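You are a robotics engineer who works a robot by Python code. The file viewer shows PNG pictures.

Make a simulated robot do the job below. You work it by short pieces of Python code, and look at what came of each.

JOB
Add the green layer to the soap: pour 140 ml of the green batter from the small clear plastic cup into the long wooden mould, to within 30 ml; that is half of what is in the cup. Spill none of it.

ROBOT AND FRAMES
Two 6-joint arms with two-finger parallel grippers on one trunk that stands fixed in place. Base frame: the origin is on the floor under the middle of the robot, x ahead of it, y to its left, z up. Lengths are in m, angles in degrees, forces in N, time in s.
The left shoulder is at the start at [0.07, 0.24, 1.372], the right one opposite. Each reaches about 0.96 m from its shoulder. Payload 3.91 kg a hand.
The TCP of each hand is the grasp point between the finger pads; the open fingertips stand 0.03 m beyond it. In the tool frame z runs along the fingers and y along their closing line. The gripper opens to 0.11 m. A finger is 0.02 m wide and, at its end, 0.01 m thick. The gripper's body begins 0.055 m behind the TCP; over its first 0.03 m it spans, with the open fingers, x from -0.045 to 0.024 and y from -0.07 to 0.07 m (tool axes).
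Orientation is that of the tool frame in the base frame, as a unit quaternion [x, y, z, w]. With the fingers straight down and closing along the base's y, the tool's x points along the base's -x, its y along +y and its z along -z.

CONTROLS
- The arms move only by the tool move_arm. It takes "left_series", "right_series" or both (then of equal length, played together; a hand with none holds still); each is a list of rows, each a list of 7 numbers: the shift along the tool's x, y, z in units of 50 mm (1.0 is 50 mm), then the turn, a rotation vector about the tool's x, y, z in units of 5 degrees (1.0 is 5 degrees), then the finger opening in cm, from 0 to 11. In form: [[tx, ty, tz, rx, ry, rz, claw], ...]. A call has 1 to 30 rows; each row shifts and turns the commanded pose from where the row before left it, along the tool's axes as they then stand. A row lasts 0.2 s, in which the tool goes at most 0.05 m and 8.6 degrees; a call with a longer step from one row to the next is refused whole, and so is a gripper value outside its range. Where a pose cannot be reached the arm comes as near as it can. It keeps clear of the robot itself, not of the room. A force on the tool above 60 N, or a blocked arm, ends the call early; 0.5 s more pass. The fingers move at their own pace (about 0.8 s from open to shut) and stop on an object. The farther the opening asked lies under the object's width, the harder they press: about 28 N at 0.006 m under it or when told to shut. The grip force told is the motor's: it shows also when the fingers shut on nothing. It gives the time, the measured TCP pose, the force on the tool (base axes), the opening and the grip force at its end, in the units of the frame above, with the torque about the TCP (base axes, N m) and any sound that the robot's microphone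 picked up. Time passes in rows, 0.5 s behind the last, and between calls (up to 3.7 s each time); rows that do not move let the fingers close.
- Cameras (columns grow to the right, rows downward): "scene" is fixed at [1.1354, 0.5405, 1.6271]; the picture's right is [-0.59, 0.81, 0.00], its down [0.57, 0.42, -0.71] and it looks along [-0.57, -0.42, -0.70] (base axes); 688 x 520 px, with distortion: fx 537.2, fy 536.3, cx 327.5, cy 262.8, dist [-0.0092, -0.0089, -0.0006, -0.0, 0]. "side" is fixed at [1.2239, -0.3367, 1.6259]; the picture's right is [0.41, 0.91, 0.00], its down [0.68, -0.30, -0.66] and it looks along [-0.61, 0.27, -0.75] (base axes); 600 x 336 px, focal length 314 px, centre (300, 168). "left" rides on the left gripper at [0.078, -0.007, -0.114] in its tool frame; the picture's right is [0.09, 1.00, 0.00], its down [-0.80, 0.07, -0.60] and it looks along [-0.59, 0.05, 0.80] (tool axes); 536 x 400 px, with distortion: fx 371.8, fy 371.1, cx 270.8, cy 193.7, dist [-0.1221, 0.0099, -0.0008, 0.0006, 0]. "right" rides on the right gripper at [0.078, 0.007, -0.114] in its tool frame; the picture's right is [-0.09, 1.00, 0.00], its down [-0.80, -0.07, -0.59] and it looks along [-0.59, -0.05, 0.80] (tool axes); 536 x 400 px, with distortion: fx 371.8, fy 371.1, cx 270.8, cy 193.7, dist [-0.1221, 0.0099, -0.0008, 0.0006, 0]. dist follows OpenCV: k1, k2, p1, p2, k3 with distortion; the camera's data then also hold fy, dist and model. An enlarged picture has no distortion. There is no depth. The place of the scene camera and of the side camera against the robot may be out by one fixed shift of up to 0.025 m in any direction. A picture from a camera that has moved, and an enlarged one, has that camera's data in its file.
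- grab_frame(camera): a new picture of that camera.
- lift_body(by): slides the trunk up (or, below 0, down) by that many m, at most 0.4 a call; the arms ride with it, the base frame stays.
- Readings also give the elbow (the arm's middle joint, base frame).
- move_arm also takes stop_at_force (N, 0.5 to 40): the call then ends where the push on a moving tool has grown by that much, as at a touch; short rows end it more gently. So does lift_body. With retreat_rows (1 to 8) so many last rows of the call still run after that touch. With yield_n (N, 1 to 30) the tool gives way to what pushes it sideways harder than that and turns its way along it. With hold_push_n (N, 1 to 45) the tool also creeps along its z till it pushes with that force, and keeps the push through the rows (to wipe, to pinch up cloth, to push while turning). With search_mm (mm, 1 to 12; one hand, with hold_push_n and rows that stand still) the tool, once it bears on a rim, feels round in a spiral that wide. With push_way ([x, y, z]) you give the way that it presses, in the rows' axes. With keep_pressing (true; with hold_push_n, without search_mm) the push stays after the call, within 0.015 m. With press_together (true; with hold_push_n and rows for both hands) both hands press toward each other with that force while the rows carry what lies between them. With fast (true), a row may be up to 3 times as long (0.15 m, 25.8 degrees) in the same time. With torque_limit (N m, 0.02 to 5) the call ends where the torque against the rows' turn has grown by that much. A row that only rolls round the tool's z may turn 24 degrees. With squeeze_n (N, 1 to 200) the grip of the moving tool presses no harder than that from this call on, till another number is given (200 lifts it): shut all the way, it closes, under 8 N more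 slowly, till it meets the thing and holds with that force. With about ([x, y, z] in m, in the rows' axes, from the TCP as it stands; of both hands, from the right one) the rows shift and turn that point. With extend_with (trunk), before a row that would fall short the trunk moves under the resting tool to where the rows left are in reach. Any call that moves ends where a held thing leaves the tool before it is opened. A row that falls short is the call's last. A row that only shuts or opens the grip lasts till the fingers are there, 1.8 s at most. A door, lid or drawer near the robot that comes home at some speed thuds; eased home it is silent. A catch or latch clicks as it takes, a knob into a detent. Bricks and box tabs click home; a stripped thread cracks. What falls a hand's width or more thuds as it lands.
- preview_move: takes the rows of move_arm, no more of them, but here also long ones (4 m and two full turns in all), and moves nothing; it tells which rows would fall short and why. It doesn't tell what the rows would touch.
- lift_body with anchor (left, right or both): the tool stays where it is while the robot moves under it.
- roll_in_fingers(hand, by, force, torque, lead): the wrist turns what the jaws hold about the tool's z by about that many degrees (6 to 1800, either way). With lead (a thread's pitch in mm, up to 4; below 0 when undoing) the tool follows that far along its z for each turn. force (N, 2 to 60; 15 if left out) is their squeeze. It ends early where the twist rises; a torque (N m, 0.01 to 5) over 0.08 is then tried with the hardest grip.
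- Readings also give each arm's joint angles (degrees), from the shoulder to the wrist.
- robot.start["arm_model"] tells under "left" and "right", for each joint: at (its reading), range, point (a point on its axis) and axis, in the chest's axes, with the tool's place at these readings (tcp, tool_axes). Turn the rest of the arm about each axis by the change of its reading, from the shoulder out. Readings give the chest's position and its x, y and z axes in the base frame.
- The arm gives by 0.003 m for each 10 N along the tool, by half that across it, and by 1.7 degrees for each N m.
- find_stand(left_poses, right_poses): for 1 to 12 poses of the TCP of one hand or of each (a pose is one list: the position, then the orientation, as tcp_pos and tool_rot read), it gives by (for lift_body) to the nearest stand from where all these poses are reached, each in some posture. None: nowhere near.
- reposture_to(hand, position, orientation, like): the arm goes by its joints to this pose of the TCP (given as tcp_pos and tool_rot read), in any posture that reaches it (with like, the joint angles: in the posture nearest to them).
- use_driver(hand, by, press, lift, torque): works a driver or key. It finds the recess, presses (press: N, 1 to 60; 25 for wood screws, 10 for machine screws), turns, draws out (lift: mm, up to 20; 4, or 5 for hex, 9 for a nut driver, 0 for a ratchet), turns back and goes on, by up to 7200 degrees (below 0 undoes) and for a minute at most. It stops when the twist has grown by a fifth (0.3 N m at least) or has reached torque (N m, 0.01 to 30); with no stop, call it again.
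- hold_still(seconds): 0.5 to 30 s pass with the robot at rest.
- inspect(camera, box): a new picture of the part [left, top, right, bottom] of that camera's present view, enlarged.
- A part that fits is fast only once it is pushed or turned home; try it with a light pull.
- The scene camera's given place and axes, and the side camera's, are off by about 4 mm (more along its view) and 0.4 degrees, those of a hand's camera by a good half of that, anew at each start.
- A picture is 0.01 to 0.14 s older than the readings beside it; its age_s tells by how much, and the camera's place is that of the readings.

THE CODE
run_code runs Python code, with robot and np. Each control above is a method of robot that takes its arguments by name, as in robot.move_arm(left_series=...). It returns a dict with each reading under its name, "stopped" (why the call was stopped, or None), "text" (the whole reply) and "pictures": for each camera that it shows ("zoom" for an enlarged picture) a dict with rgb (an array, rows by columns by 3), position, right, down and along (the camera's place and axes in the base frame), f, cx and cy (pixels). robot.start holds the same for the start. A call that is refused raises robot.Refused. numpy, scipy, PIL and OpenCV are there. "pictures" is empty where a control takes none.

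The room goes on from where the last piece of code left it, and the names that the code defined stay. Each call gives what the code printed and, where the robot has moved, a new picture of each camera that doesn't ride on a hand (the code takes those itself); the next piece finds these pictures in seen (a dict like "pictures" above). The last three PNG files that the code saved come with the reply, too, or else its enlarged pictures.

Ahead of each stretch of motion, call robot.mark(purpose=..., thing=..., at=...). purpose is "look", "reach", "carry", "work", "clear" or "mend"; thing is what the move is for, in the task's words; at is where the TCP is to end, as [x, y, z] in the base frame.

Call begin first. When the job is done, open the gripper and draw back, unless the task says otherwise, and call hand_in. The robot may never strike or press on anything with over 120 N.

Request:
begin()

```text
The code runs in /workdir/runs/start0.
time: 0.0
left_tcp_pos: [0.4362, 0.54, 1.1027]
left_tool_rot: [0.0, 1.0, 0.0, -0.001]
left_wrist_force: [-0.7, 0.7, -0.4]
left_wrist_torque: [-0.02, -0.02, 0.0]
left_grip_width: 0.11
left_grasp_force: 0.1
left_joint angles: [-21.9, 102.2, 0.0, 110.0, 93.6, -65.3, 21.6]
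left_elbow: [0.1208, 0.6412, 1.4422]
right_tcp_pos: [0.4504, -0.3766, 1.1031]
right_tool_rot: [-0.001, 1.0, 0.0, -0.001]
right_wrist_force: [-0.1, 0.1, 0.4]
right_wrist_torque: [0.03, -0.01, -0.04]
right_grip_width: 0.1101
right_grasp_force: 0.1
right_joint angles: [-41.1, 143.9, 0.0, 122.2, -69.7, 28.2, -138.4]
right_elbow: [0.3028, -0.4796, 1.6065]
trunk travel left (down, up): [-0.867, 0.073]
chest position: [0.0037, 0.0004, 1.3711]
chest axes: [[1.0, 0.0, -0.0024], [0.0, 1.0, -0.0007], [0.0024, 0.0007, 1.0]]
at 0 s; pictures: scene, side
```

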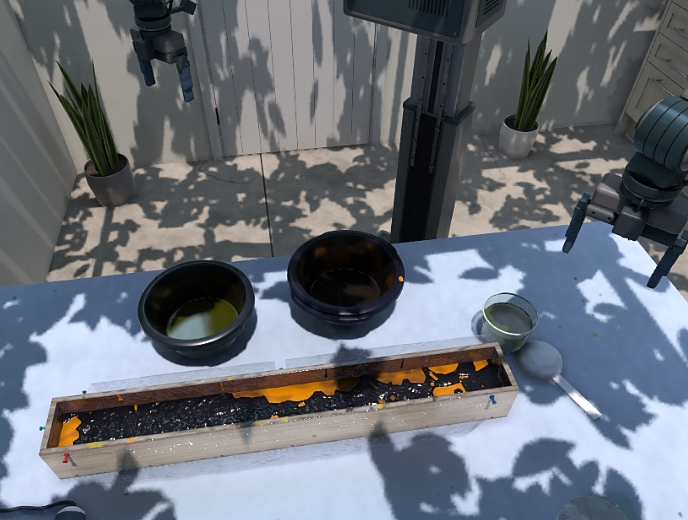

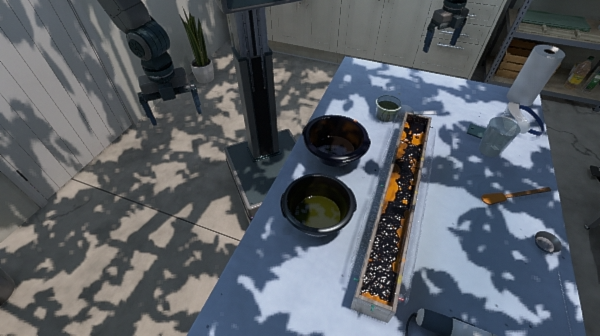

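```python
import cv2
from PIL import Image
print(robot.start.keys())
print(robot.start['arm_model'])
for k,v in robot.start['pictures'].items():
    print(k,{a:b for a,b in v.items() if a!='rgb'})
z1=robot.inspect(camera='scene',box=[455,270,585,400])
z2=robot.inspect(camera='side',box=[355,80,445,150])
print(z1['text'])
print({a:b for a,b in z1['pictures']['zoom'].items() if a!='rgb'}, z1['pictures']['zoom']['rgb'].shape)
print({a:b for a,b in z2['pictures']['zoom'].items() if a!='rgb'}, z2['pictures']['zoom']['rgb'].shape)
```

```text
dict_keys(['stopped', 'text', 'time', 'left_tcp_pos', 'left_tool_rot', 'left_wrist_force', 'left_wrist_torque', 'left_grip_width', 'left_grasp_force', 'left_joint angles', 'left_elbow', 'right_tcp_pos', 'right_tool_rot', 'right_wrist_force', 'right_wrist_torque', 'right_grip_width', 'right_grasp_force', 'right_joint angles', 'right_elbow', 'trunk travel left (down, up)', 'chest position', 'chest axes', 'pictures', 'arm_model'])
{'left': {'at': [-21.86, 102.23, 0.0, 110.01, 93.58, -65.28, 21.6], 'range': [[-66.0, 170.0], [-23.0, 147.0], [0.0, 0.0], [2.0, 144.0], [-164.0, 164.0], [-115.0, 115.0], [-172.0, 172.0]], 'point': [[0.0667, 0.1649, 0.001], [0.0667, 0.2391, 0.001], [0.0763, 0.3593, 0.0253], [0.1174, 0.6397, 0.0745], [0.2227, 0.6196, 0.0279], [0.4298, 0.5378, -0.0738], [0.43, 0.5378, -0.1288]], 'axis': [[0.0, -1.0, -0.0007], [0.929, 0.0003, -0.37], [0.0, 0.0, 0.0], [-0.3616, 0.2124, -0.9078], [-0.8461, 0.3341, 0.4152], [-0.3682, -0.9298, -0.0021], [-0.0039, -0.0007, 1.0]], 'slides': [False, False, False, False, False, False, False], 'tcp': [0.4306, 0.5379, -0.2638], 'tool_axes': [[-1.0, 0.0, -0.0039], [0.0, 1.0, 0.0007], [0.0039, 0.0007, -1.0]]}, 'right': {'at': [-41.05, 143.91, 0.0, 122.25, -69.66, 28.2, -138.43], 'range': [[-66.0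, 170.0], [-23.0, 147.0], [0.0, 0.0], [2.0, 144.0], [-164.0, 164.0], [-115.0, 115.0], [-172.0, 172.0]], 'point': [[0.0667, -0.1667, 0.0007], [0.0667, -0.2409, 0.0007], [0.1318, -0.3134, 0.0758], [0.2988, -0.4826, 0.2378], [0.3569, -0.4563, 0.1398], [0.4442, -0.3792, -0.0755], [0.4444, -0.3791, -0.1305]], 'axis': [[0.0, -1.0, -0.0007], [-0.7557, -0.0005, 0.6549], [0.0, 0.0, 0.0], [0.3858, 0.8078, 0.4457], [0.3568, 0.3149, -0.8795], [-0.6637, 0.748, -0.0014], [0.0037, 0.0014, -1.0]], 'slides': [False, False, False, False, False, False, False], 'tcp': [0.4449, -0.379, -0.2655], 'tool_axes': [[-1.0, -0.0002, -0.0037], [-0.0002, 1.0, 0.0014], [0.0037, 0.0014, -1.0]]}}
scene {'position': array([1.1354, 0.5405, 1.6271]), 'right': array([-0.5914,  0.8064,  0.    ]), 'down': array([ 0.5672,  0.4159, -0.7108]), 'along': array([-0.5732, -0.4204, -0.7033]), 'f': 537.2, 'cx': 327.5, 'cy': 262.8, 'fy': 536.3, 'dist': array([-0.0092, -0.0089, -0.0006, -0.    ,  0.    ]), 'model': 'radial', 'age_s': 0.074}
right {'position': array([ 0.3728, -0.3705,  1.217 ]), 'right': array([ 8.88e-02,  9.96e-01, -7.00e-04]), 'down': array([ 0.8019, -0.071 ,  0.5932]), 'along': array([ 0.5908, -0.0532, -0.8051]), 'f': 371.8, 'cx': 270.8, 'cy': 193.7, 'fy': 371.1, 'dist': array([-0.1221,  0.0099, -0.0008,  0.0006,  0.    ]), 'model': 'radial', 'age_s': 0.037}
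left {'position': array([0.3576, 0.532 , 1.2183]), 'right': array([-8.770e-02,  9.961e-01, -2.000e-04]), 'down': array([0.8013, 0.0706, 0.5942]), 'along': array([ 0.5918,  0.0519, -0.8044]), 'f': 371.8, 'cx': 270.8, 'cy': 193.7, 'fy': 371.1, 'dist': array([-0.1221,  0.0099, -0.0008,  0.0006,  0.    ]), 'model': 'radial', 'age_s': 0.037}
side {'position': array([ 1.2239, -0.3367,  1.6259]), 'right': array([0.407 , 0.9134, 0.    ]), 'down': array([ 0.6839, -0.3047, -0.6629]), 'along': array([-0.6055,  0.2698, -0.7487]), 'f': 314.2, 'cx': 300.0, 'cy': 168.0, 'age_s': 0.056}
3.94 times; it has an f, cx and cy of its own
{'position': array([1.1354, 0.5405, 1.6271]), 'right': array([-0.5914,  0.8064,  0.    ]), 'down': array([ 0.5672,  0.4159, -0.7108]), 'along': array([-0.5732, -0.4204, -0.7033]), 'f': 2117.9, 'cx': -417.1, 'cy': -28.4, 'age_s': 0.074} (516, 688, 3)
{'position': array([ 1.2239, -0.3367,  1.6259]), 'right': array([0.407 , 0.9134, 0.    ]), 'down': array([ 0.6839, -0.3047, -0.6629]), 'along': array([-0.6055,  0.2698, -0.7487]), 'f': 1507.9, 'cx': -180.0, 'cy': 422.4, 'age_s': 0.056} (336, 600, 3)
at 0 s; pictures: 002_zoom.png, 003_zoom.png
```

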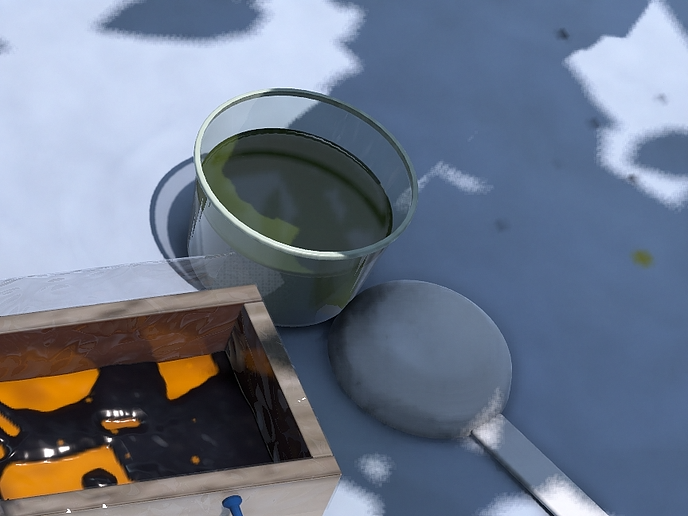

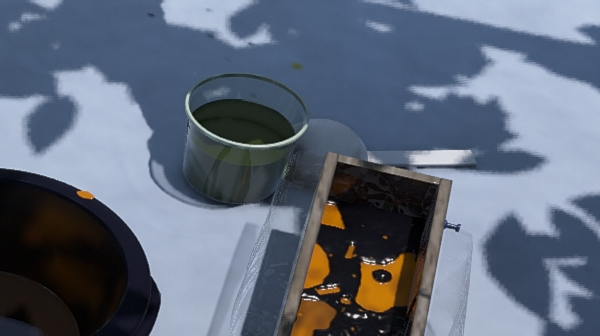

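```python
def save(p,name,s=1):
    im=Image.fromarray(np.asarray(p['rgb'] if isinstance(p,dict) else p).astype(np.uint8))
    if s!=1: im=im.resize((int(im.width*s),int(im.height*s)),Image.LANCZOS)
    im.save(name)
P0=robot.start['pictures']
save(P0['left'],'l.png',2); save(P0['scene'],'s.png',2); save(P0['side'],'d.png',2)
```

```text
at 0 s; pictures: l.png, s.png, d.png
```

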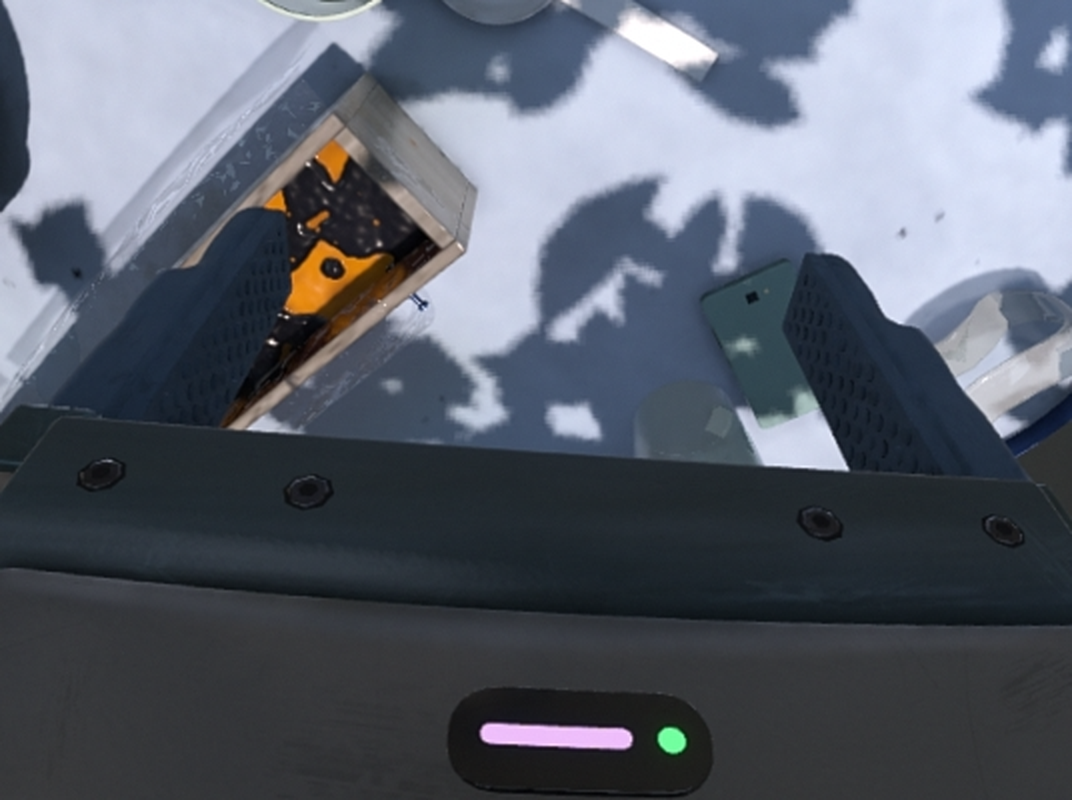

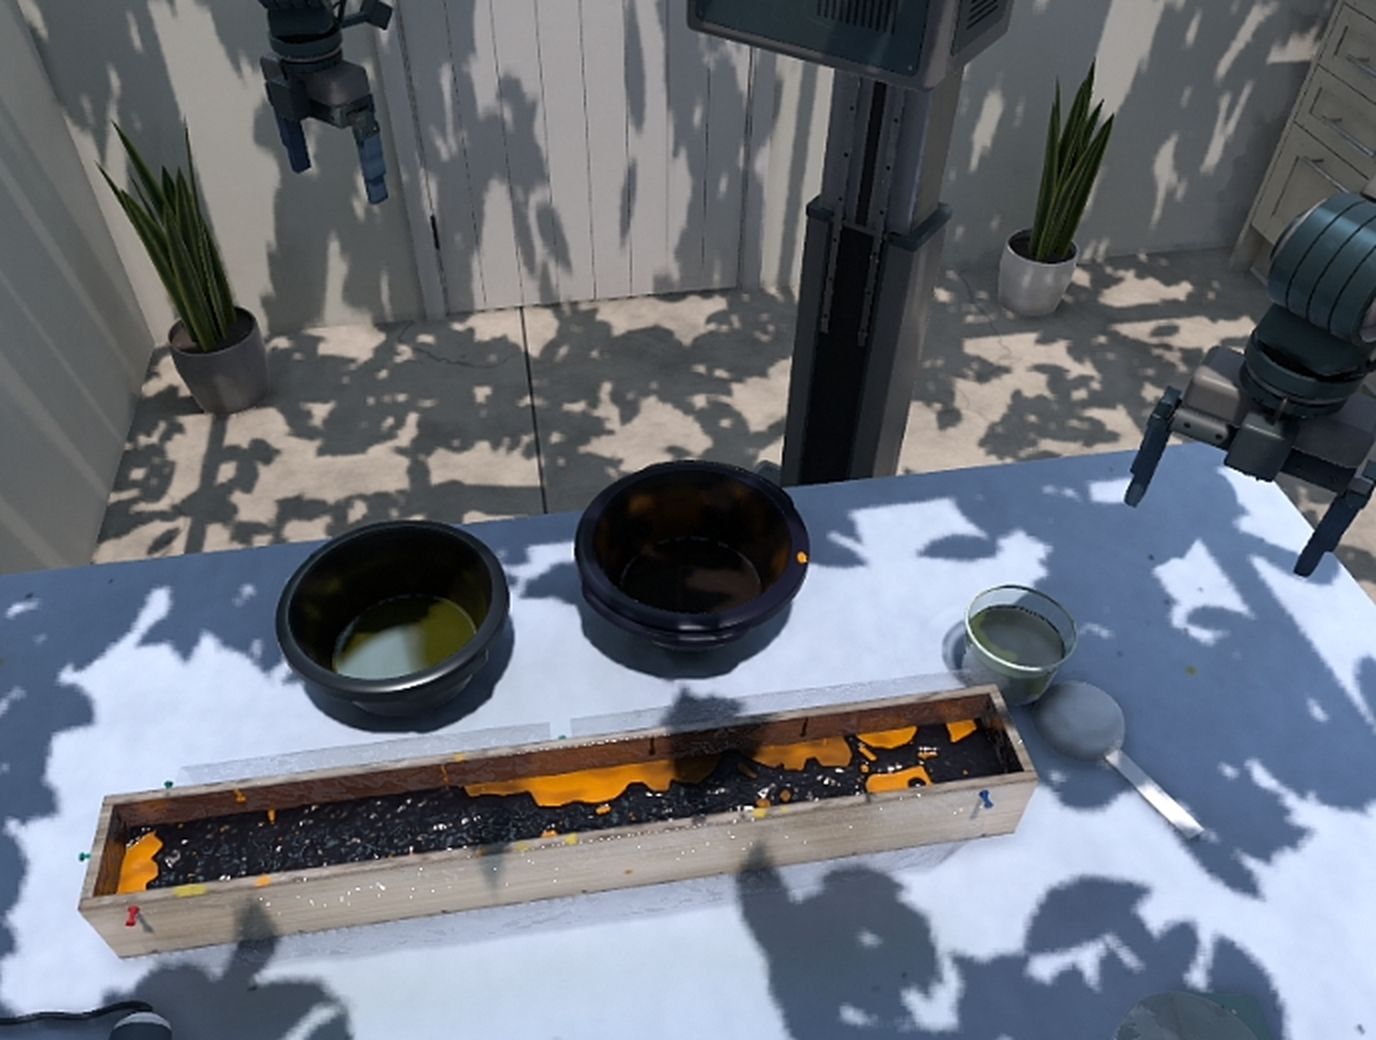

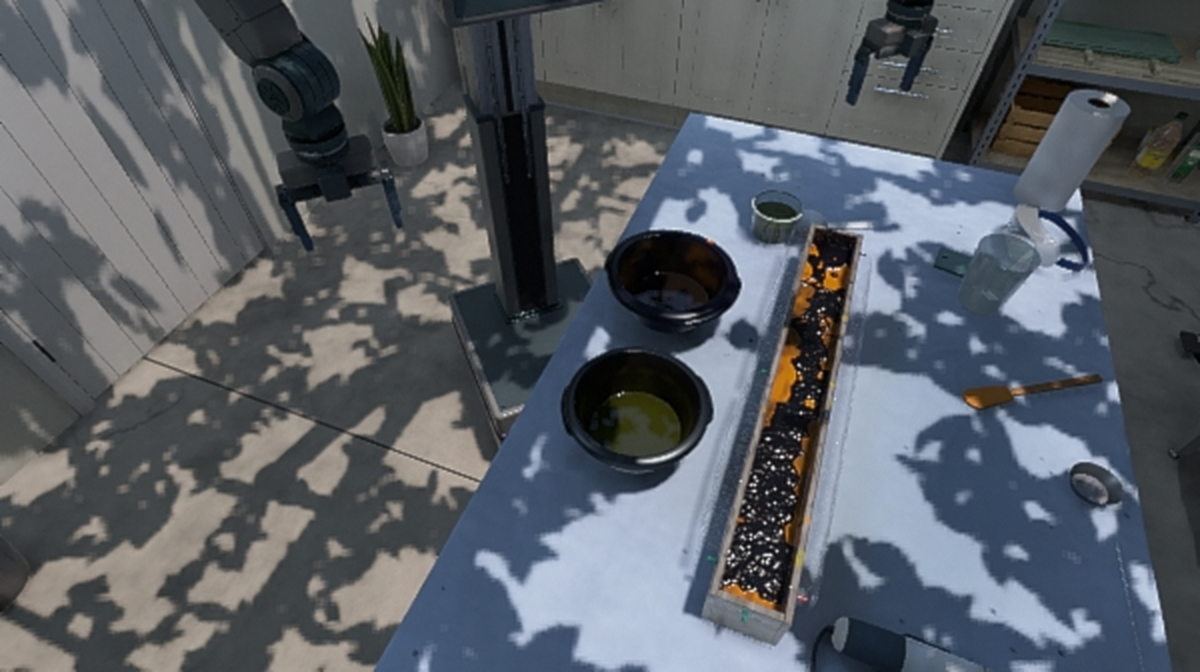

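```python
from scipy.spatial.transform import Rotation as Rot
from scipy.optimize import least_squares
def Kd(p):
    K=np.array([[p['f'],0,p['cx']],[0,p.get('fy',p['f']),p['cy']],[0,0,1.]])
    return K,np.array(p.get('dist',np.zeros(5)),float)
def Rc(p): return np.array([p['right'],p['down'],p['along']],float)
def ray(p,uv):
    K,d=Kd(p)
    x=cv2.undistortPoints(np.array([[uv]],float),K,d)[0,0]
    r=Rc(p).T@np.array([x[0],x[1],1]); return np.array(p['position'],float),r/np.linalg.norm(r)
def proj(p,X):
    K,d=Kd(p); X=np.atleast_2d(X).astype(float)
    c=(X-np.array(p['position']))@Rc(p).T
    return cv2.projectPoints(c,np.zeros(3),np.zeros(3),K,d)[0][:,0]
def tri(*obs):
    A=np.zeros((3,3));b=np.zeros(3);rs=[]
    for p,uv in obs:
        o,r=ray(p,uv);M=np.eye(3)-np.outer(r,r);A+=M;b+=M@o;rs.append((o,M))
    X=np.linalg.solve(A,b)
    return X,[round(float(np.linalg.norm(M@(X-o))),4) for o,M in rs]
def onz(p,uv,z):
    o,r=ray(p,uv);return o+r*(z-o[2])/r[2]
np.set_printoptions(precision=4,suppress=True,linewidth=150)
Z1=z1['pictures']['zoom'];Z2=z2['pictures']['zoom']
S=P0['scene'];D=P0['side'];L=P0['left']
print('back corner',tri((Z1,(255,285)),(Z2,(328,152))), tri((Z1,(255,285)),(Z2,(328,152)),(L,(334/2,111/2))))
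print('front corner',tri((Z1,(341,473)),(Z2,(452,180))), tri((Z1,(341,473)),(Z2,(452,180)),(L,(466/2,250/2))))
print(tri((S,(52,398)),(D,(354.5,297))),tri((S,(40,454.5)),(D,(395.5,311))))
print('cup rim c',tri((Z1,(305,174)),(Z2,(247,111))))
print('spoon end',tri((S,(1196/2,832/2)),(Z2,(475,158)),(L,(711/2,68/2))))
print('bottom front corner',tri((S,(1016/2,831/2)),(L,(477/2,188/2))))
za=robot.inspect(camera='scene',box=[465,280,555,365])['pictures']['zoom']
zb=robot.inspect(camera='side',box=[360,90,415,125])['pictures']['zoom']
zc=robot.inspect(camera='scene',box=[20,370,170,490])['pictures']['zoom']
print(za['f'],zb['f'])
```

```text
back corner (array([0.492 , 0.4424, 0.8521]), [0.0042, 0.0042]) (array([0.4791, 0.4425, 0.8415]), [0.0023, 0.0119, 0.01])
front corner (array([0.5619, 0.5113, 0.852 ]), [0.0041, 0.0041]) (array([0.5513, 0.5119, 0.8411]), [0.0025, 0.0109, 0.0091])
(array([ 1.0273, -0.105 ,  0.8455]), [0.0023, 0.0023]) (array([ 1.0957, -0.0333,  0.846 ]), [0.0016, 0.0016])
cup rim c (array([0.3993, 0.4323, 0.833 ]), [0.0043, 0.0043])
spoon end (array([0.4586, 0.6468, 0.755 ]), [0.0055, 0.0127, 0.0081])
bottom front corner (array([0.5435, 0.5084, 0.7486]), [0.003, 0.003])
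3245.1 3015.9
at 0 s; pictures: 004_zoom.png, 005_zoom.png, 006_zoom.png
```

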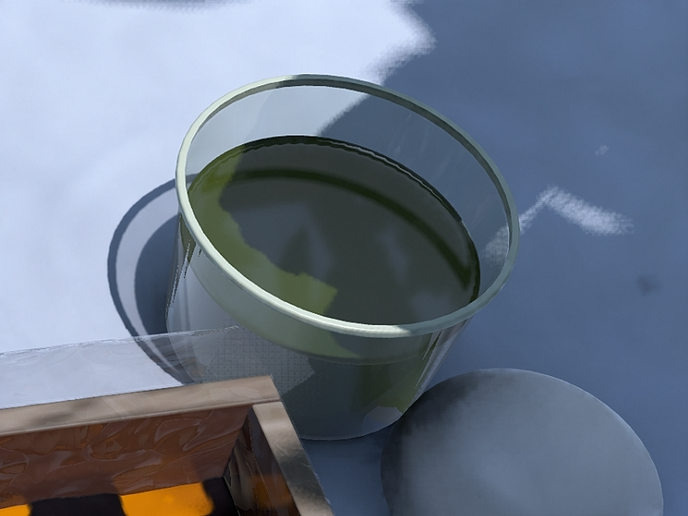

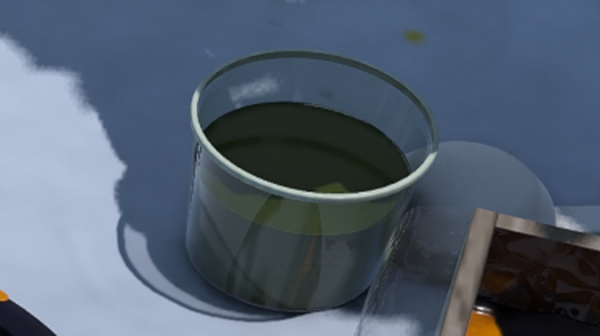

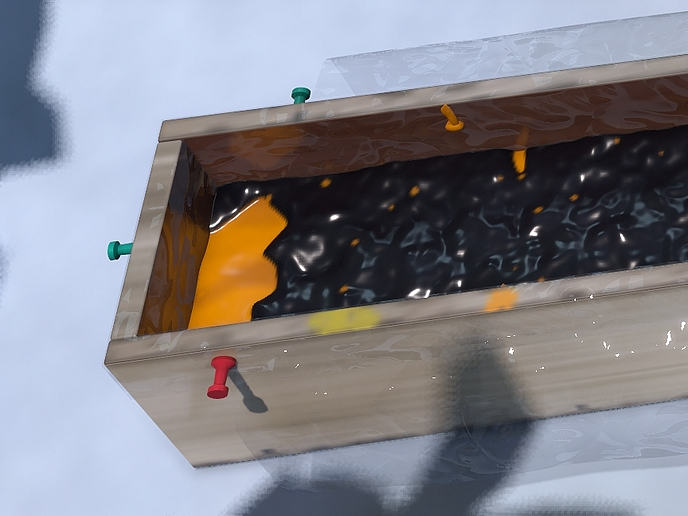

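```python
def pose(r,h='left'): return np.array(r[h+'_tcp_pos'],float),Rot.from_quat(r[h+'_tool_rot']).as_matrix()
def draw(p,pts,col=(255,0,0),im=None,r=2):
    im=np.ascontiguousarray(p['rgb']).copy() if im is None else im
    for u in proj(p,pts):
        if np.all(np.abs(u)<5000): cv2.circle(im,(int(round(u[0])),int(round(u[1]))),r,col,-1)
    return im
def tips(r,h):
    t,R=pose(r,h);w=r[h+'_grip_width']/2
    return np.array([t+R@np.array([sx*0.01,sy*(w+e),0.03]) for sy in(-1,1) for sx in(-1,1) for e in (0,0.01)])
ZZ={}
for nm,cam,box,h in [('a','scene',[548,190,688,300],'left'),('b','scene',[110,30,220,115],'right'),('c','side',[405,5,495,60],'left'),('d','side',[125,80,215,135],'right')]:
    ZZ[nm]=robot.inspect(camera=cam,box=box)['pictures']['zoom']
    ZZ[nm+'im']=draw(ZZ[nm],tips(robot.start,h))
save(np.hstack([ZZ['aim'],ZZ['bim']]),'a.png');save(np.hstack([ZZ['cim'],ZZ['dim']]),'b.png')
```

```text
at 0 s; pictures: a.png, b.png
```

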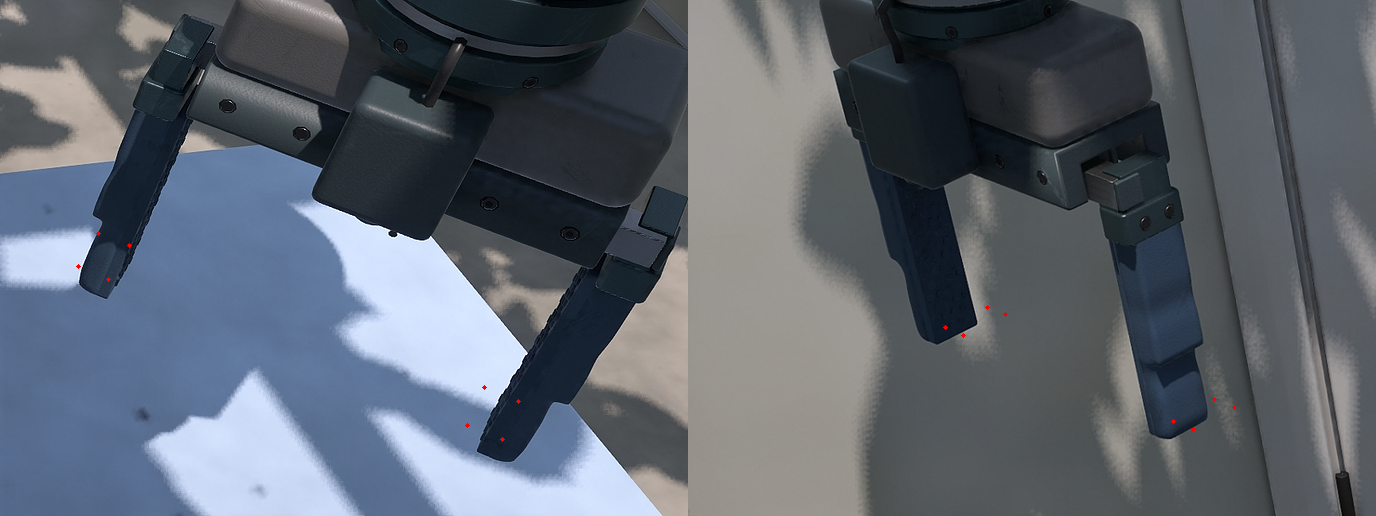

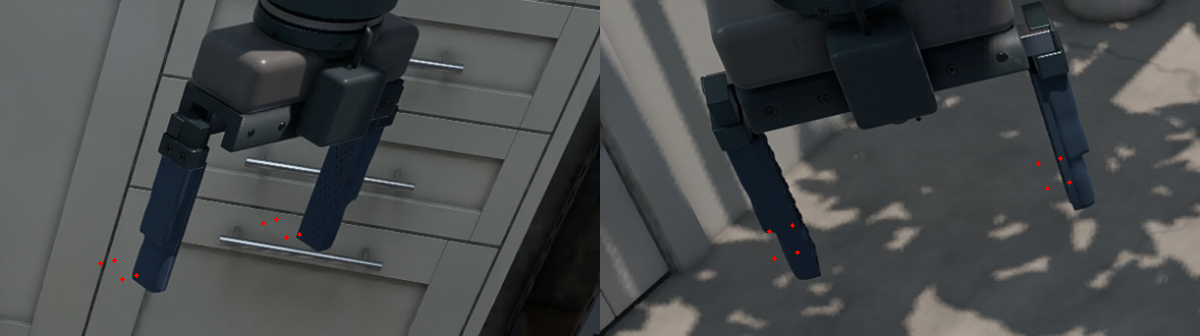

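```python
def tp(h,sy,outer,front):
    t,R=pose(robot.start,h);return t+R@np.array([-0.01 if front else 0.01,sy*(0.055+(0.0095 if outer else 0)),0.03])
known=[('scene',ZZ['a'],tp('left',-1,0,1),(107,298)),('scene',ZZ['a'],tp('left',1,0,1),(477,452)),('scene',ZZ['a'],tp('left',1,1,1),(510,464)),
('scene',ZZ['b'],tp('right',-1,0,1),(937-688,344)),('scene',ZZ['b'],tp('right',-1,0,0),(977-688,324)),('scene',ZZ['b'],tp('right',1,0,1),(1150-688,433)),
('side',ZZ['c'],tp('left',-1,0,1),(166,290)),('side',ZZ['c'],tp('left',1,0,0),(297,238)),('side',ZZ['c'],tp('left',1,0,1),(320,252)),
('side',ZZ['d'],tp('right',-1,0,1),(220,275)),('side',ZZ['d'],tp('right',1,0,1),(475,210))]
zd=robot.inspect(camera='side',box=[335,275,425,328])['pictures']['zoom']
ze=robot.inspect(camera='left',box=[110,0,260,140])['pictures']['zoom']
zf=robot.inspect(camera='left',box=[220,0,370,110])['pictures']['zoom']
```

```text
at 0 s; pictures: 011_zoom.png, 012_zoom.png, 013_zoom.png
```

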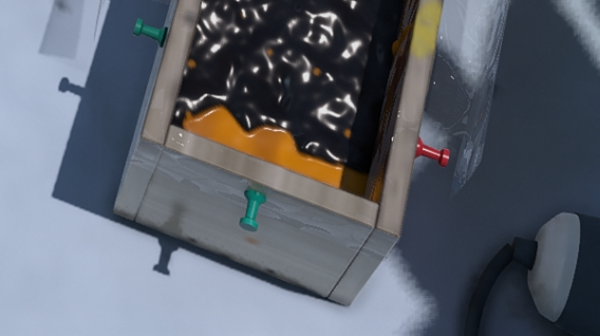

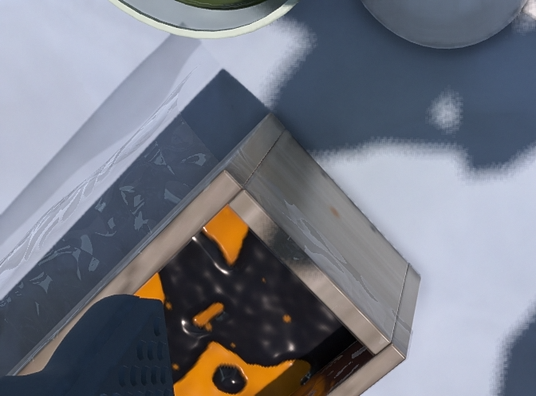

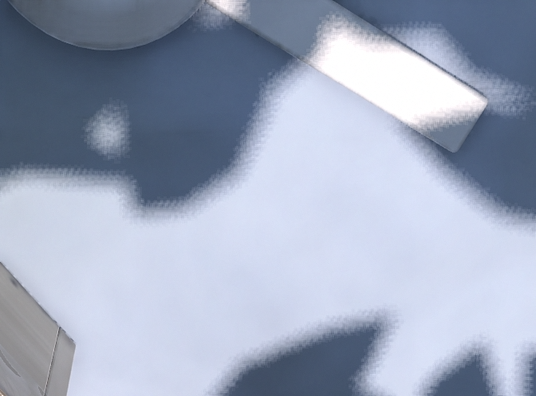

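```python
shared={
'A_top':[('scene',za,(271,376)),('side',zb,(476,208)),('left',ze,(226,170))],
'B_top':[('scene',Z1,(341,474)),('side',Z2,(452,180)),('left',ze,(406,358))],
'B_bot':[('scene',S,(508,415.7)),('left',ze,(421,278))],
'C_top':[('scene',zc,(162,121)),('side',zd,(141,137))],
'D_top':[('scene',zc,(104,363)),('side',zd,(399,236))],
'D_bot':[('scene',zc,(194,467)),('side',zd,(349,306))],
'sp1':[('scene',S,(1203/2,830/2)),('left',zf,(489,101)),('side',Z2,(474,150))],
'sp2':[('scene',S,(1188/2,839/2)),('left',zf,(454,153)),('side',Z2,(477,165))],
}
def adj(p,c):
    q=dict(p);R=Rot.from_rotvec(c[3:]).as_matrix()
    q['position']=np.array(p['position'])+c[:3]
    for k in('right','down','along'): q[k]=R@np.array(p[k])
    return q
names=list(shared)
def res(x):
    C={'scene':x[0:6],'side':x[6:12],'left':x[12:18]};X=x[18:].reshape(-1,3);r=[]
    for cam,p,Xk,uv in known:
        r+=list((proj(adj(p,C[cam]),Xk)[0]-uv)/p['f']/0.0012)
    for i,n in enumerate(names):
        for cam,p,uv in shared[n]:
            r+=list((proj(adj(p,C[cam]),X[i])[0]-uv)/p['f']/(0.001 if cam!='left' else 0.002))
    for k in('scene','side'):
        r+=list(C[k][:3]/0.015)+list(C[k][3:]/np.radians(0.4))
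    r+=list(C['left'][:3]/0.0025)+list(C['left'][3:]/np.radians(0.25))
    r+=[(X[0,2]-X[1,2])/0.001,(X[0,2]-X[3,2])/0.001,(X[0,2]-X[4,2])/0.001,(X[2,2]-X[5,2])/0.001]
    r+=list((X[1,:2]-X[2,:2])/0.001)+list((X[4,:2]-X[5,:2])/0.001)
    return np.array(r)
x0=np.r_[np.zeros(18),np.concatenate([tri(*[(p,uv) for c,p,uv in shared[n]])[0] for n in names])]
so=least_squares(res,x0);x=so.x
CC={'scene':x[0:6],'side':x[6:12],'left':x[12:18]}
for k in CC: print(k,CC[k][:3],np.degrees(CC[k][3:]))
XP=dict(zip(names,x[18:].reshape(-1,3)));print(XP);print(np.round(so.fun,1))
```

```text
scene [-0.0137 -0.0076  0.0007] [ 0.1039 -0.1988 -0.1997]
side [-0.0145 -0.0013  0.0027] [-0.1952  0.0955  0.3097]
left [ 0.0015  0.0002 -0.0012] [ 0.001  -0.0791 -0.0143]
{'A_top': array([0.4723, 0.4379, 0.8475]), 'B_top': array([0.5431, 0.5069, 0.8474]), 'B_bot': array([0.5427, 0.5074, 0.7599]), 'C_top': array([ 1.0122, -0.1087,  0.8477]), 'D_top': array([ 1.0823, -0.0393,  0.8477]), 'D_bot': array([ 1.082 , -0.0393,  0.7594]), 'sp1': array([0.4439, 0.6435, 0.7624]), 'sp2': array([0.461 , 0.6351, 0.7617])}
[ 1.3  1.  -0.8 -0.6 -0.6  0.  -0.1  0.3  0.5  0.  -0.4 -0.1  1.   0.2 -0.4 -0.6 -0.1 -0.1  1.  -0.1 -1.4  0.1  0.1 -0.2  0.1  0.  -0.   0.1  0.5
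 -0.5  0.3  0.5  0.1 -0.1 -1.   0.3  0.4 -0.2  0.1  0.1 -0.1  0.1  0.2 -0.  -0.1  0.1 -0.6 -0.1  0.3 -0.4  0.8 -0.2 -0.1  0.5 -1.   0.5  0.2  0.2
 -0.4 -0.2  0.2 -0.2 -0.9 -0.5  0.   0.3 -0.5 -0.5 -1.  -0.1  0.2 -0.5  0.2  0.8  0.6  0.1 -0.5  0.  -0.3 -0.1  0.1 -0.2 -0.1  0.5  0.4 -0.4  0.2
  0. ]
at 0 s; pictures: none, as the robot has not moved
```

```python
ZA=adj(za,CC['scene']);ZB=adj(zb,CC['side']);ZE=adj(ze,CC['left'])
def circ(c,r,n=360,R=np.eye(3)):
    a=np.linspace(0,2*np.pi,n,endpoint=False);return np.array(c)+ (r*np.c_[np.cos(a),np.sin(a),0*a])@R.T
def dcurve(p,X,pts):
    u=proj(p,X);v=np.roll(u,-1,0)-u;out=[]
    for q in pts:
        t=np.clip(((q-u)*v).sum(1)/(v*v).sum(1),0,1);d=q-(u+t[:,None]*v);n=np.linalg.norm(d,axis=1);i=n.argmin()
        out.append(n[i]*np.sign(v[i,0]*d[i,1]-v[i,1]*d[i,0]))
    return np.array(out)
ra=np.array([(176,175),(183,140),(210,103),(250,82),(300,74),(350,79),(400,96),(450,126),(490,167),(515,212),(520,240),(512,275),(480,308),(440,329),(380,337),(320,328),(260,301),(210,258),(183,212)],float)
rb=np.array([(191,108),(205,78),(240,57),(290,50),(350,58),(400,82),(430,115),(439,145),(425,177),(385,197),(335,203),(280,194),(230,169),(200,138)],float)
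re=np.array([(112,2),(150,26),(205,38),(255,31),(297,3)],float)
f=lambda x:np.r_[dcurve(ZA,circ(x[:3],x[3]),ra),dcurve(ZB,circ(x[:3],x[3]),rb),dcurve(ZE,circ(x[:3],x[3]),re)]
s=least_squares(f,[0.38,0.43,0.83,0.05]);print(s.x,np.round(s.fun,1));rim=s.x
save(za['rgb'][50:470,140:560],'a.png',2.5);save(zb['rgb'][30:330,160:470],'b.png',3)
```

```text
[0.3788 0.427  0.829  0.0533] [-1.3 -0.5  2.2  3.   2.8  1.9 -0.2 -2.  -3.4 -1.   0.9  1.7 -1.2  0.5  1.5  2.2  1.3 -0.3 -1.4 -1.7  0.3  1.6  1.1  1.1 -0.4 -2.5 -0.3  2.9  1.9
  1.4  0.2 -2.5 -3.4 -1.1  0.1 -1.3 -0.5 -1.2]
at 0 s; pictures: a.png, b.png
```

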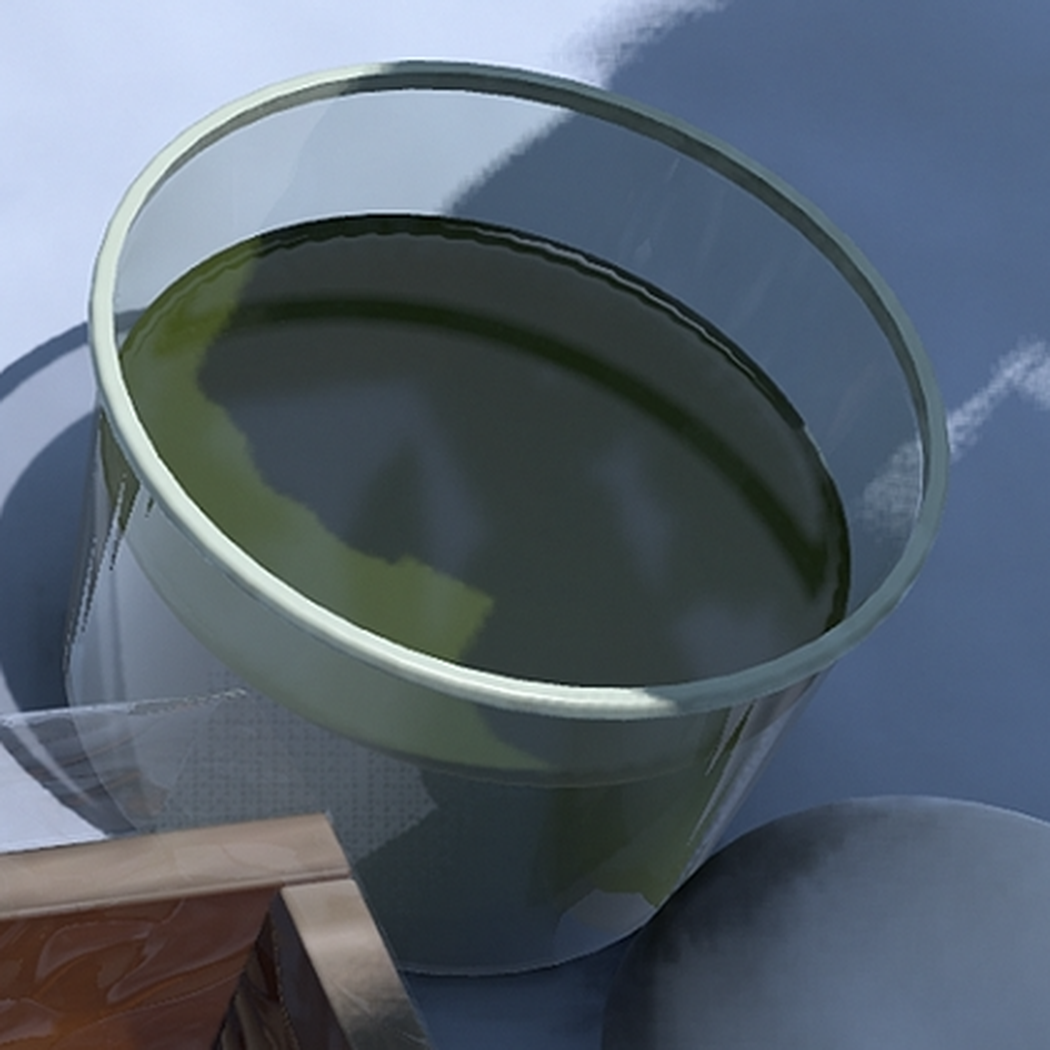

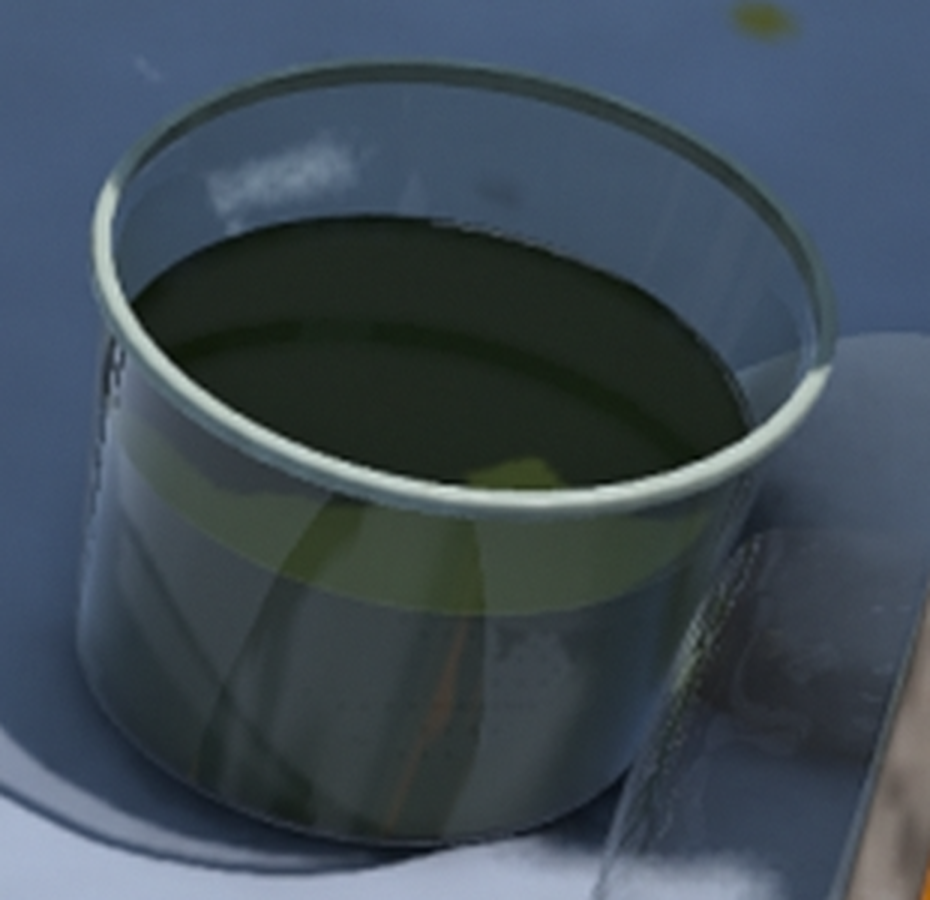

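```python
ca=lambda P:(np.array(P,float)+.5)/2.5-.5+[140,50]
cb=lambda P:(np.array(P,float)+.5)/3-.5+[160,30]
rimA=ca([(89,310),(108,220),(170,143),(270,87),(420,59),(560,80),(700,135),(820,220),(910,330),(948,460),(915,585),(820,670),(700,713),(600,718),(470,700),(330,645),(200,550),(115,440)])
rimB=cb([(93,240),(120,163),(220,92),(390,58),(560,82),(700,145),(800,235),(836,330),(805,422),(700,492),(540,517),(380,497),(230,430),(120,330)])
rinA=ca([(114,310),(140,215),(270,115),(420,90),(560,108),(700,165),(820,254),(900,365),(923,465),(890,570),(800,648),(600,686),(470,667),(330,611),(200,510),(135,400)])
liqA=ca([(125,345),(190,270),(270,231),(400,213),(520,230),(650,287),(750,365),(830,475),(851,560),(560,787),(430,769),(300,718),(190,637),(680,775)])
liqB=cb([(135,300),(230,235),(360,213),(500,232),(620,282),(710,360),(748,425),(490,615),(620,598),(380,603),(260,565),(160,497)])
botA=ca([(410,972),(480,976),(560,964),(640,928),(685,882),(66,680),(80,745),(120,812)])
botB=cb([(78,640),(100,710),(190,787),(300,832),(420,846),(530,830),(620,778)])
def f(x):
    c=x[:2];o=x[10:12]
    return np.r_[dcurve(ZA,circ([*c,x[2]],x[3]),rimA),dcurve(ZB,circ([*c,x[2]],x[3]),rimB+o),dcurve(ZE,circ([*c,x[2]],x[3]),re),
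     dcurve(ZA,circ([*c,x[4]],x[5]),liqA),dcurve(ZB,circ([*c,x[4]],x[5]),liqB+o),
     dcurve(ZA,circ([*c,x[6]],x[7]),botA),dcurve(ZB,circ([*c,x[6]],x[7]),botB+o),dcurve(ZA,circ([*c,x[8]],x[9]),rinA),o/3]
s=least_squares(f,[0.379,0.427,0.829,0.053,0.81,0.047,0.76,0.045,0.829,0.05,0,0]);print(s.x,np.round(s.fun,1));cupfit=s.x
Sx=adj(S,CC['scene']);Dx=adj(D,CC['side']);Z1x=adj(Z1,CC['scene']);Z2x=adj(Z2,CC['side']);Lx=adj(L,CC['left'])
# top-down ortho at table height & at rim height
def ortho(p,z,x0=0.1,x1=1.2,y0=-0.3,y1=1.1,s=700):
    xs=np.arange(x1,x0,-1/s);ys=np.arange(y1,y0,-1/s)
    X,Y=np.meshgrid(xs,ys,indexing='ij');u=proj(p,np.c_[X.ravel(),Y.ravel(),np.full(X.size,z)]).reshape(*X.shape,2).astype(np.float32)
    im=cv2.remap(np.ascontiguousarray(p['rgb']),u[...,0],u[...,1],cv2.INTER_CUBIC)
    for gx in np.arange(np.ceil(x0*10)/10,x1,0.1):
        r=int((x1-gx)*s);cv2.line(im,(0,r),(im.shape[1],r),(255,255,0),1);cv2.putText(im,'%.1f'%gx,(2,r-2),0,0.45,(255,0,0),1)
    for gy in np.arange(np.ceil(y0*10)/10,y1,0.1):
        c=int((y1-gy)*s);cv2.line(im,(c,0),(c,im.shape[0]),(255,255,0),1);cv2.putText(im,'%.1f'%gy,(c+2,12),0,0.45,(255,0,0),1)
    return im
save(ortho(Sx,0.76),'a.png');save(ortho(Dx,0.76),'b.png')
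```

```text
[ 0.3784  0.427   0.8286  0.0535  0.8056  0.0472  0.7591  0.0426  0.8288  0.0496 -0.3818  0.5747] [-1.1 -0.1 -0.1  0.7  2.9  1.6  0.5 -0.6 -0.6 -0.9 -0.1  0.   1.5  1.1  1.5  1.1  0.4  1.2 -2.4 -0.9  0.   1.4  0.6 -1.1 -1.9 -1.3  0.6  1.3  0.5
 -0.2 -2.7 -2.9 -0.4  0.9 -0.4  0.2 -0.7 -0.9  0.4  0.9  1.5  1.7  0.2 -0.8  0.2  0.7 -0.3 -0.4  0.2  1.1  1.7 -0.6  1.   1.  -0.2 -1.7 -3.5 -2.2
 -0.5  0.3 -0.9 -0.5 -0.6 -0.3 -0.   0.1  0.5 -0.2 -0.5  0.3 -0.1 -0.3  0.7 -0.3 -0.  -0.2  0.   0.2  1.4  1.9  0.  -1.  -1.2 -1.8 -1.3  0.4  1.8
  1.6  0.7 -1.4 -1.5 -1.1 -0.2 -1.  -0.1  0.2]
at 0 s; pictures: a.png, b.png
```

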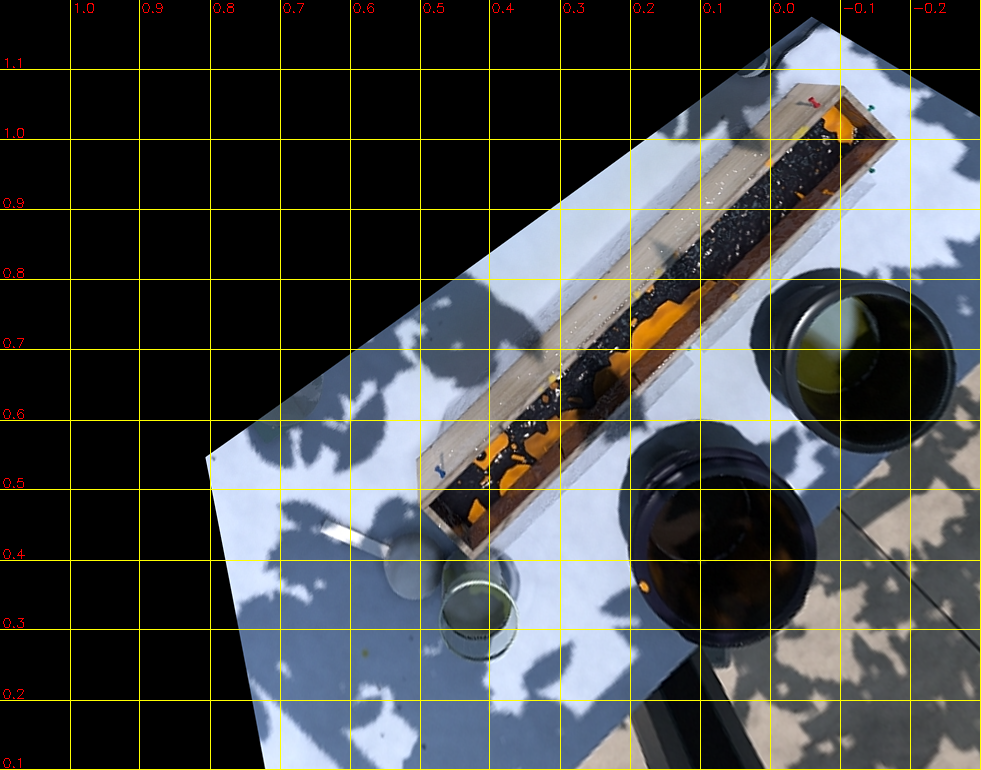

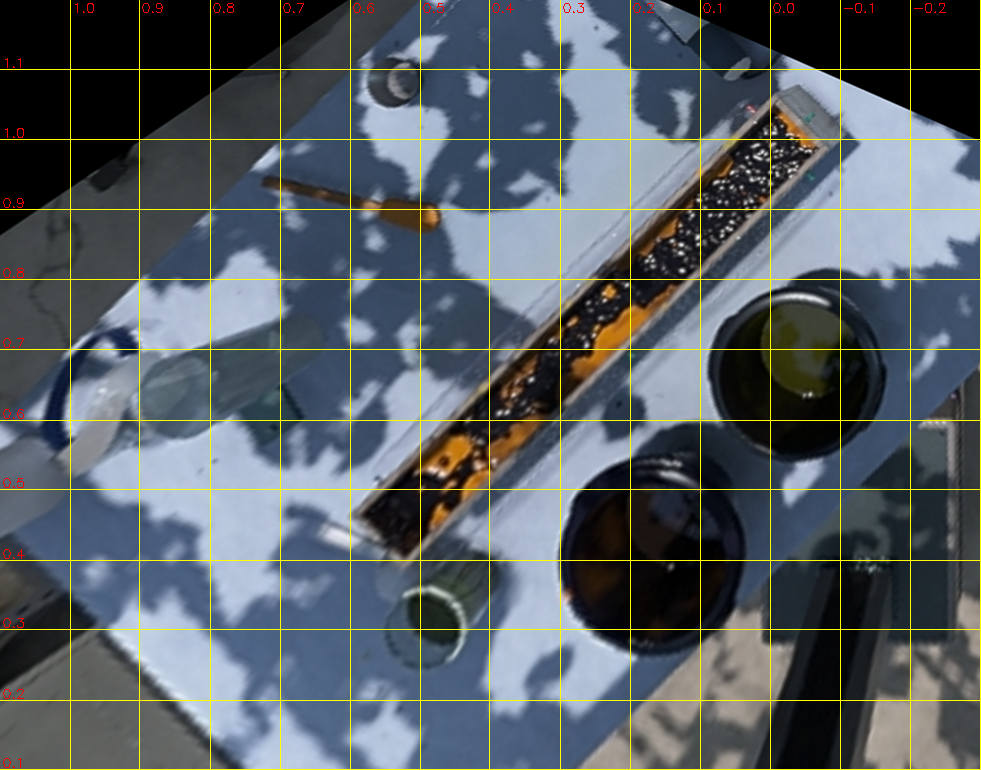

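```python
A,B,C_,D_=[XP[k] for k in('A_top','B_top','C_top','D_top')]
u=(C_+D_-A-B);u[2]=0;u/=np.linalg.norm(u);n=np.array([-u[1],u[0],0]);up=np.array([0,0,1.])
E0=(A+B)/2;cup=np.array([0.3784,0.427,0.76])
print('u',u,'n',n,'width',(B-A)@n)
fl=tri((ZA,(238,326)),(ZB,(410,207)));print('film corner',fl,(fl[0]-cup)@u,(fl[0]-cup)@n)
print('inner corners',[( (onz(ZE,q,0.8475)-E0)@n,(onz(ZE,q,0.8475)-E0)@u) for q in[(228,204),(375,356)]])
print('soap',tri((Z1x,(97,478)),(Z2x,(382,276)),(ZE,(229,378))))
# spoon outline
spA=np.array([(329,345),(345,305),(400,280),(460,295),(500,335),(512,375),(500,412),(440,439),(385,423),(345,388)],float)
spE=np.array([(12,5),(50,36),(110,50),(160,38),(195,14)],float);ZF=adj(zf,CC['left'])
spB=np.array([(460,141),(500,150),(535,177),(553,208)],float)
def ell(x):
    a=np.linspace(0,2*np.pi,200,endpoint=False);R=Rot.from_rotvec([0,0,x[5]]).as_matrix()
    return x[:3]+np.c_[x[3]*np.cos(a),x[4]*np.sin(a),0*a]@R.T
s=least_squares(lambda x:np.r_[dcurve(Z1x,ell(x),spA),dcurve(ZF,ell(x),spE),dcurve(ZB,ell(x),spB)],[0.4,0.51,0.77,0.045,0.04,0]);print('spoon',s.x,np.round(s.fun,1),(s.x[:3]-cup)@u,(s.x[:3]-cup)@n)
bA=np.array([(575,548),(610,487),(690,461),(770,485),(809,555),(780,607),(700,631),(620,607)])/2;bB=np.array([(607,268),(630,238),(675,230),(722,250),(740,285),(720,314),(680,323),(630,305)])/2
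s=least_squares(lambda x:np.r_[dcurve(Sx,circ(x[:3],x[3]),bA),dcurve(Dx,circ(x[:3],x[3]),bB)],[0.47,0.12,0.86,0.12]);print('bowl',s.x,np.round(s.fun,1));bowl=s.x
# volume model, cup frame: z from the base
H=0.070;zb0=0.0012;r0=0.0417;r1=0.0498
zz=np.linspace(zb0,H,1401);zz=(zz[1:]+zz[:-1])/2;rr=r0+(r1-r0)*(zz-zb0)/(H-zb0);dz=zz[1]-zz[0]
def vol_plane(th,h0):
    # batter under z = h0 + x tan(th)
    t=max(np.tan(np.radians(th)),1e-6);a=np.clip((zz-h0)/t/rr,-1,1)
    return float((rr**2*(np.arccos(a)-a*np.sqrt(1-a*a))).sum()*dz*1e6)
def vol_keep(th,head=0): return vol_plane(th,H-r1*np.tan(np.radians(th))+head/np.cos(np.radians(th)))
print('now',vol_plane(0,0.0465))
for th in range(20,58,2): print(th,[round(vol_keep(th,h)) for h in(0,0.002,0.004)])
```

```text
u [ 0.7026 -0.7116  0.    ] n [0.7116 0.7026 0.    ] width 0.09883271862052558
film corner (array([0.4535, 0.4212, 0.8393]), [0.0004, 0.0004]) 0.0568864646356958 0.04931633300307369
inner corners [(np.float64(-0.040684002882412404), np.float64(0.008680643104699255)), (np.float64(0.04042153452671141), np.float64(0.009822559423728276))]
soap (array([0.5809, 0.4205, 0.8084]), [0.0015, 0.001, 0.001])
spoon [ 0.394   0.5116  0.7649  0.0461  0.0432 -0.3331] [ 2.8 -0.4  0.5 -2.2 -7.9 -8.5 -1.7  7.8  6.7  4.7 -2.8 -2.7 -3.1 -1.7 -0.3 10.1 11.5  5.3 -1. ] -0.04921209035645402 0.07056536934180614
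bowl [0.4889 0.1185 0.8527 0.1183] [-0.  -0.5  0.9 -0.  -0.7  0.5 -0.4 -2.4  0.1  0.3  0.1 -1.   1.2  2.7  2.  -0.5]
now 280.5358624396646
20 [321, 336, 351]
22 [307, 323, 337]
24 [294, 309, 324]
26 [280, 295, 310]
28 [265, 281, 296]
30 [251, 266, 282]
32 [236, 252, 267]
34 [220, 236, 252]
36 [204, 221, 237]
38 [188, 205, 221]
40 [172, 188, 205]
42 [157, 172, 188]
44 [142, 157, 173]
46 [129, 143, 158]
48 [116, 130, 144]
50 [104, 118, 131]
52 [93, 106, 119]
54 [83, 95, 108]
56 [73, 85, 97]
at 0 s; pictures: none, as the robot has not moved
```

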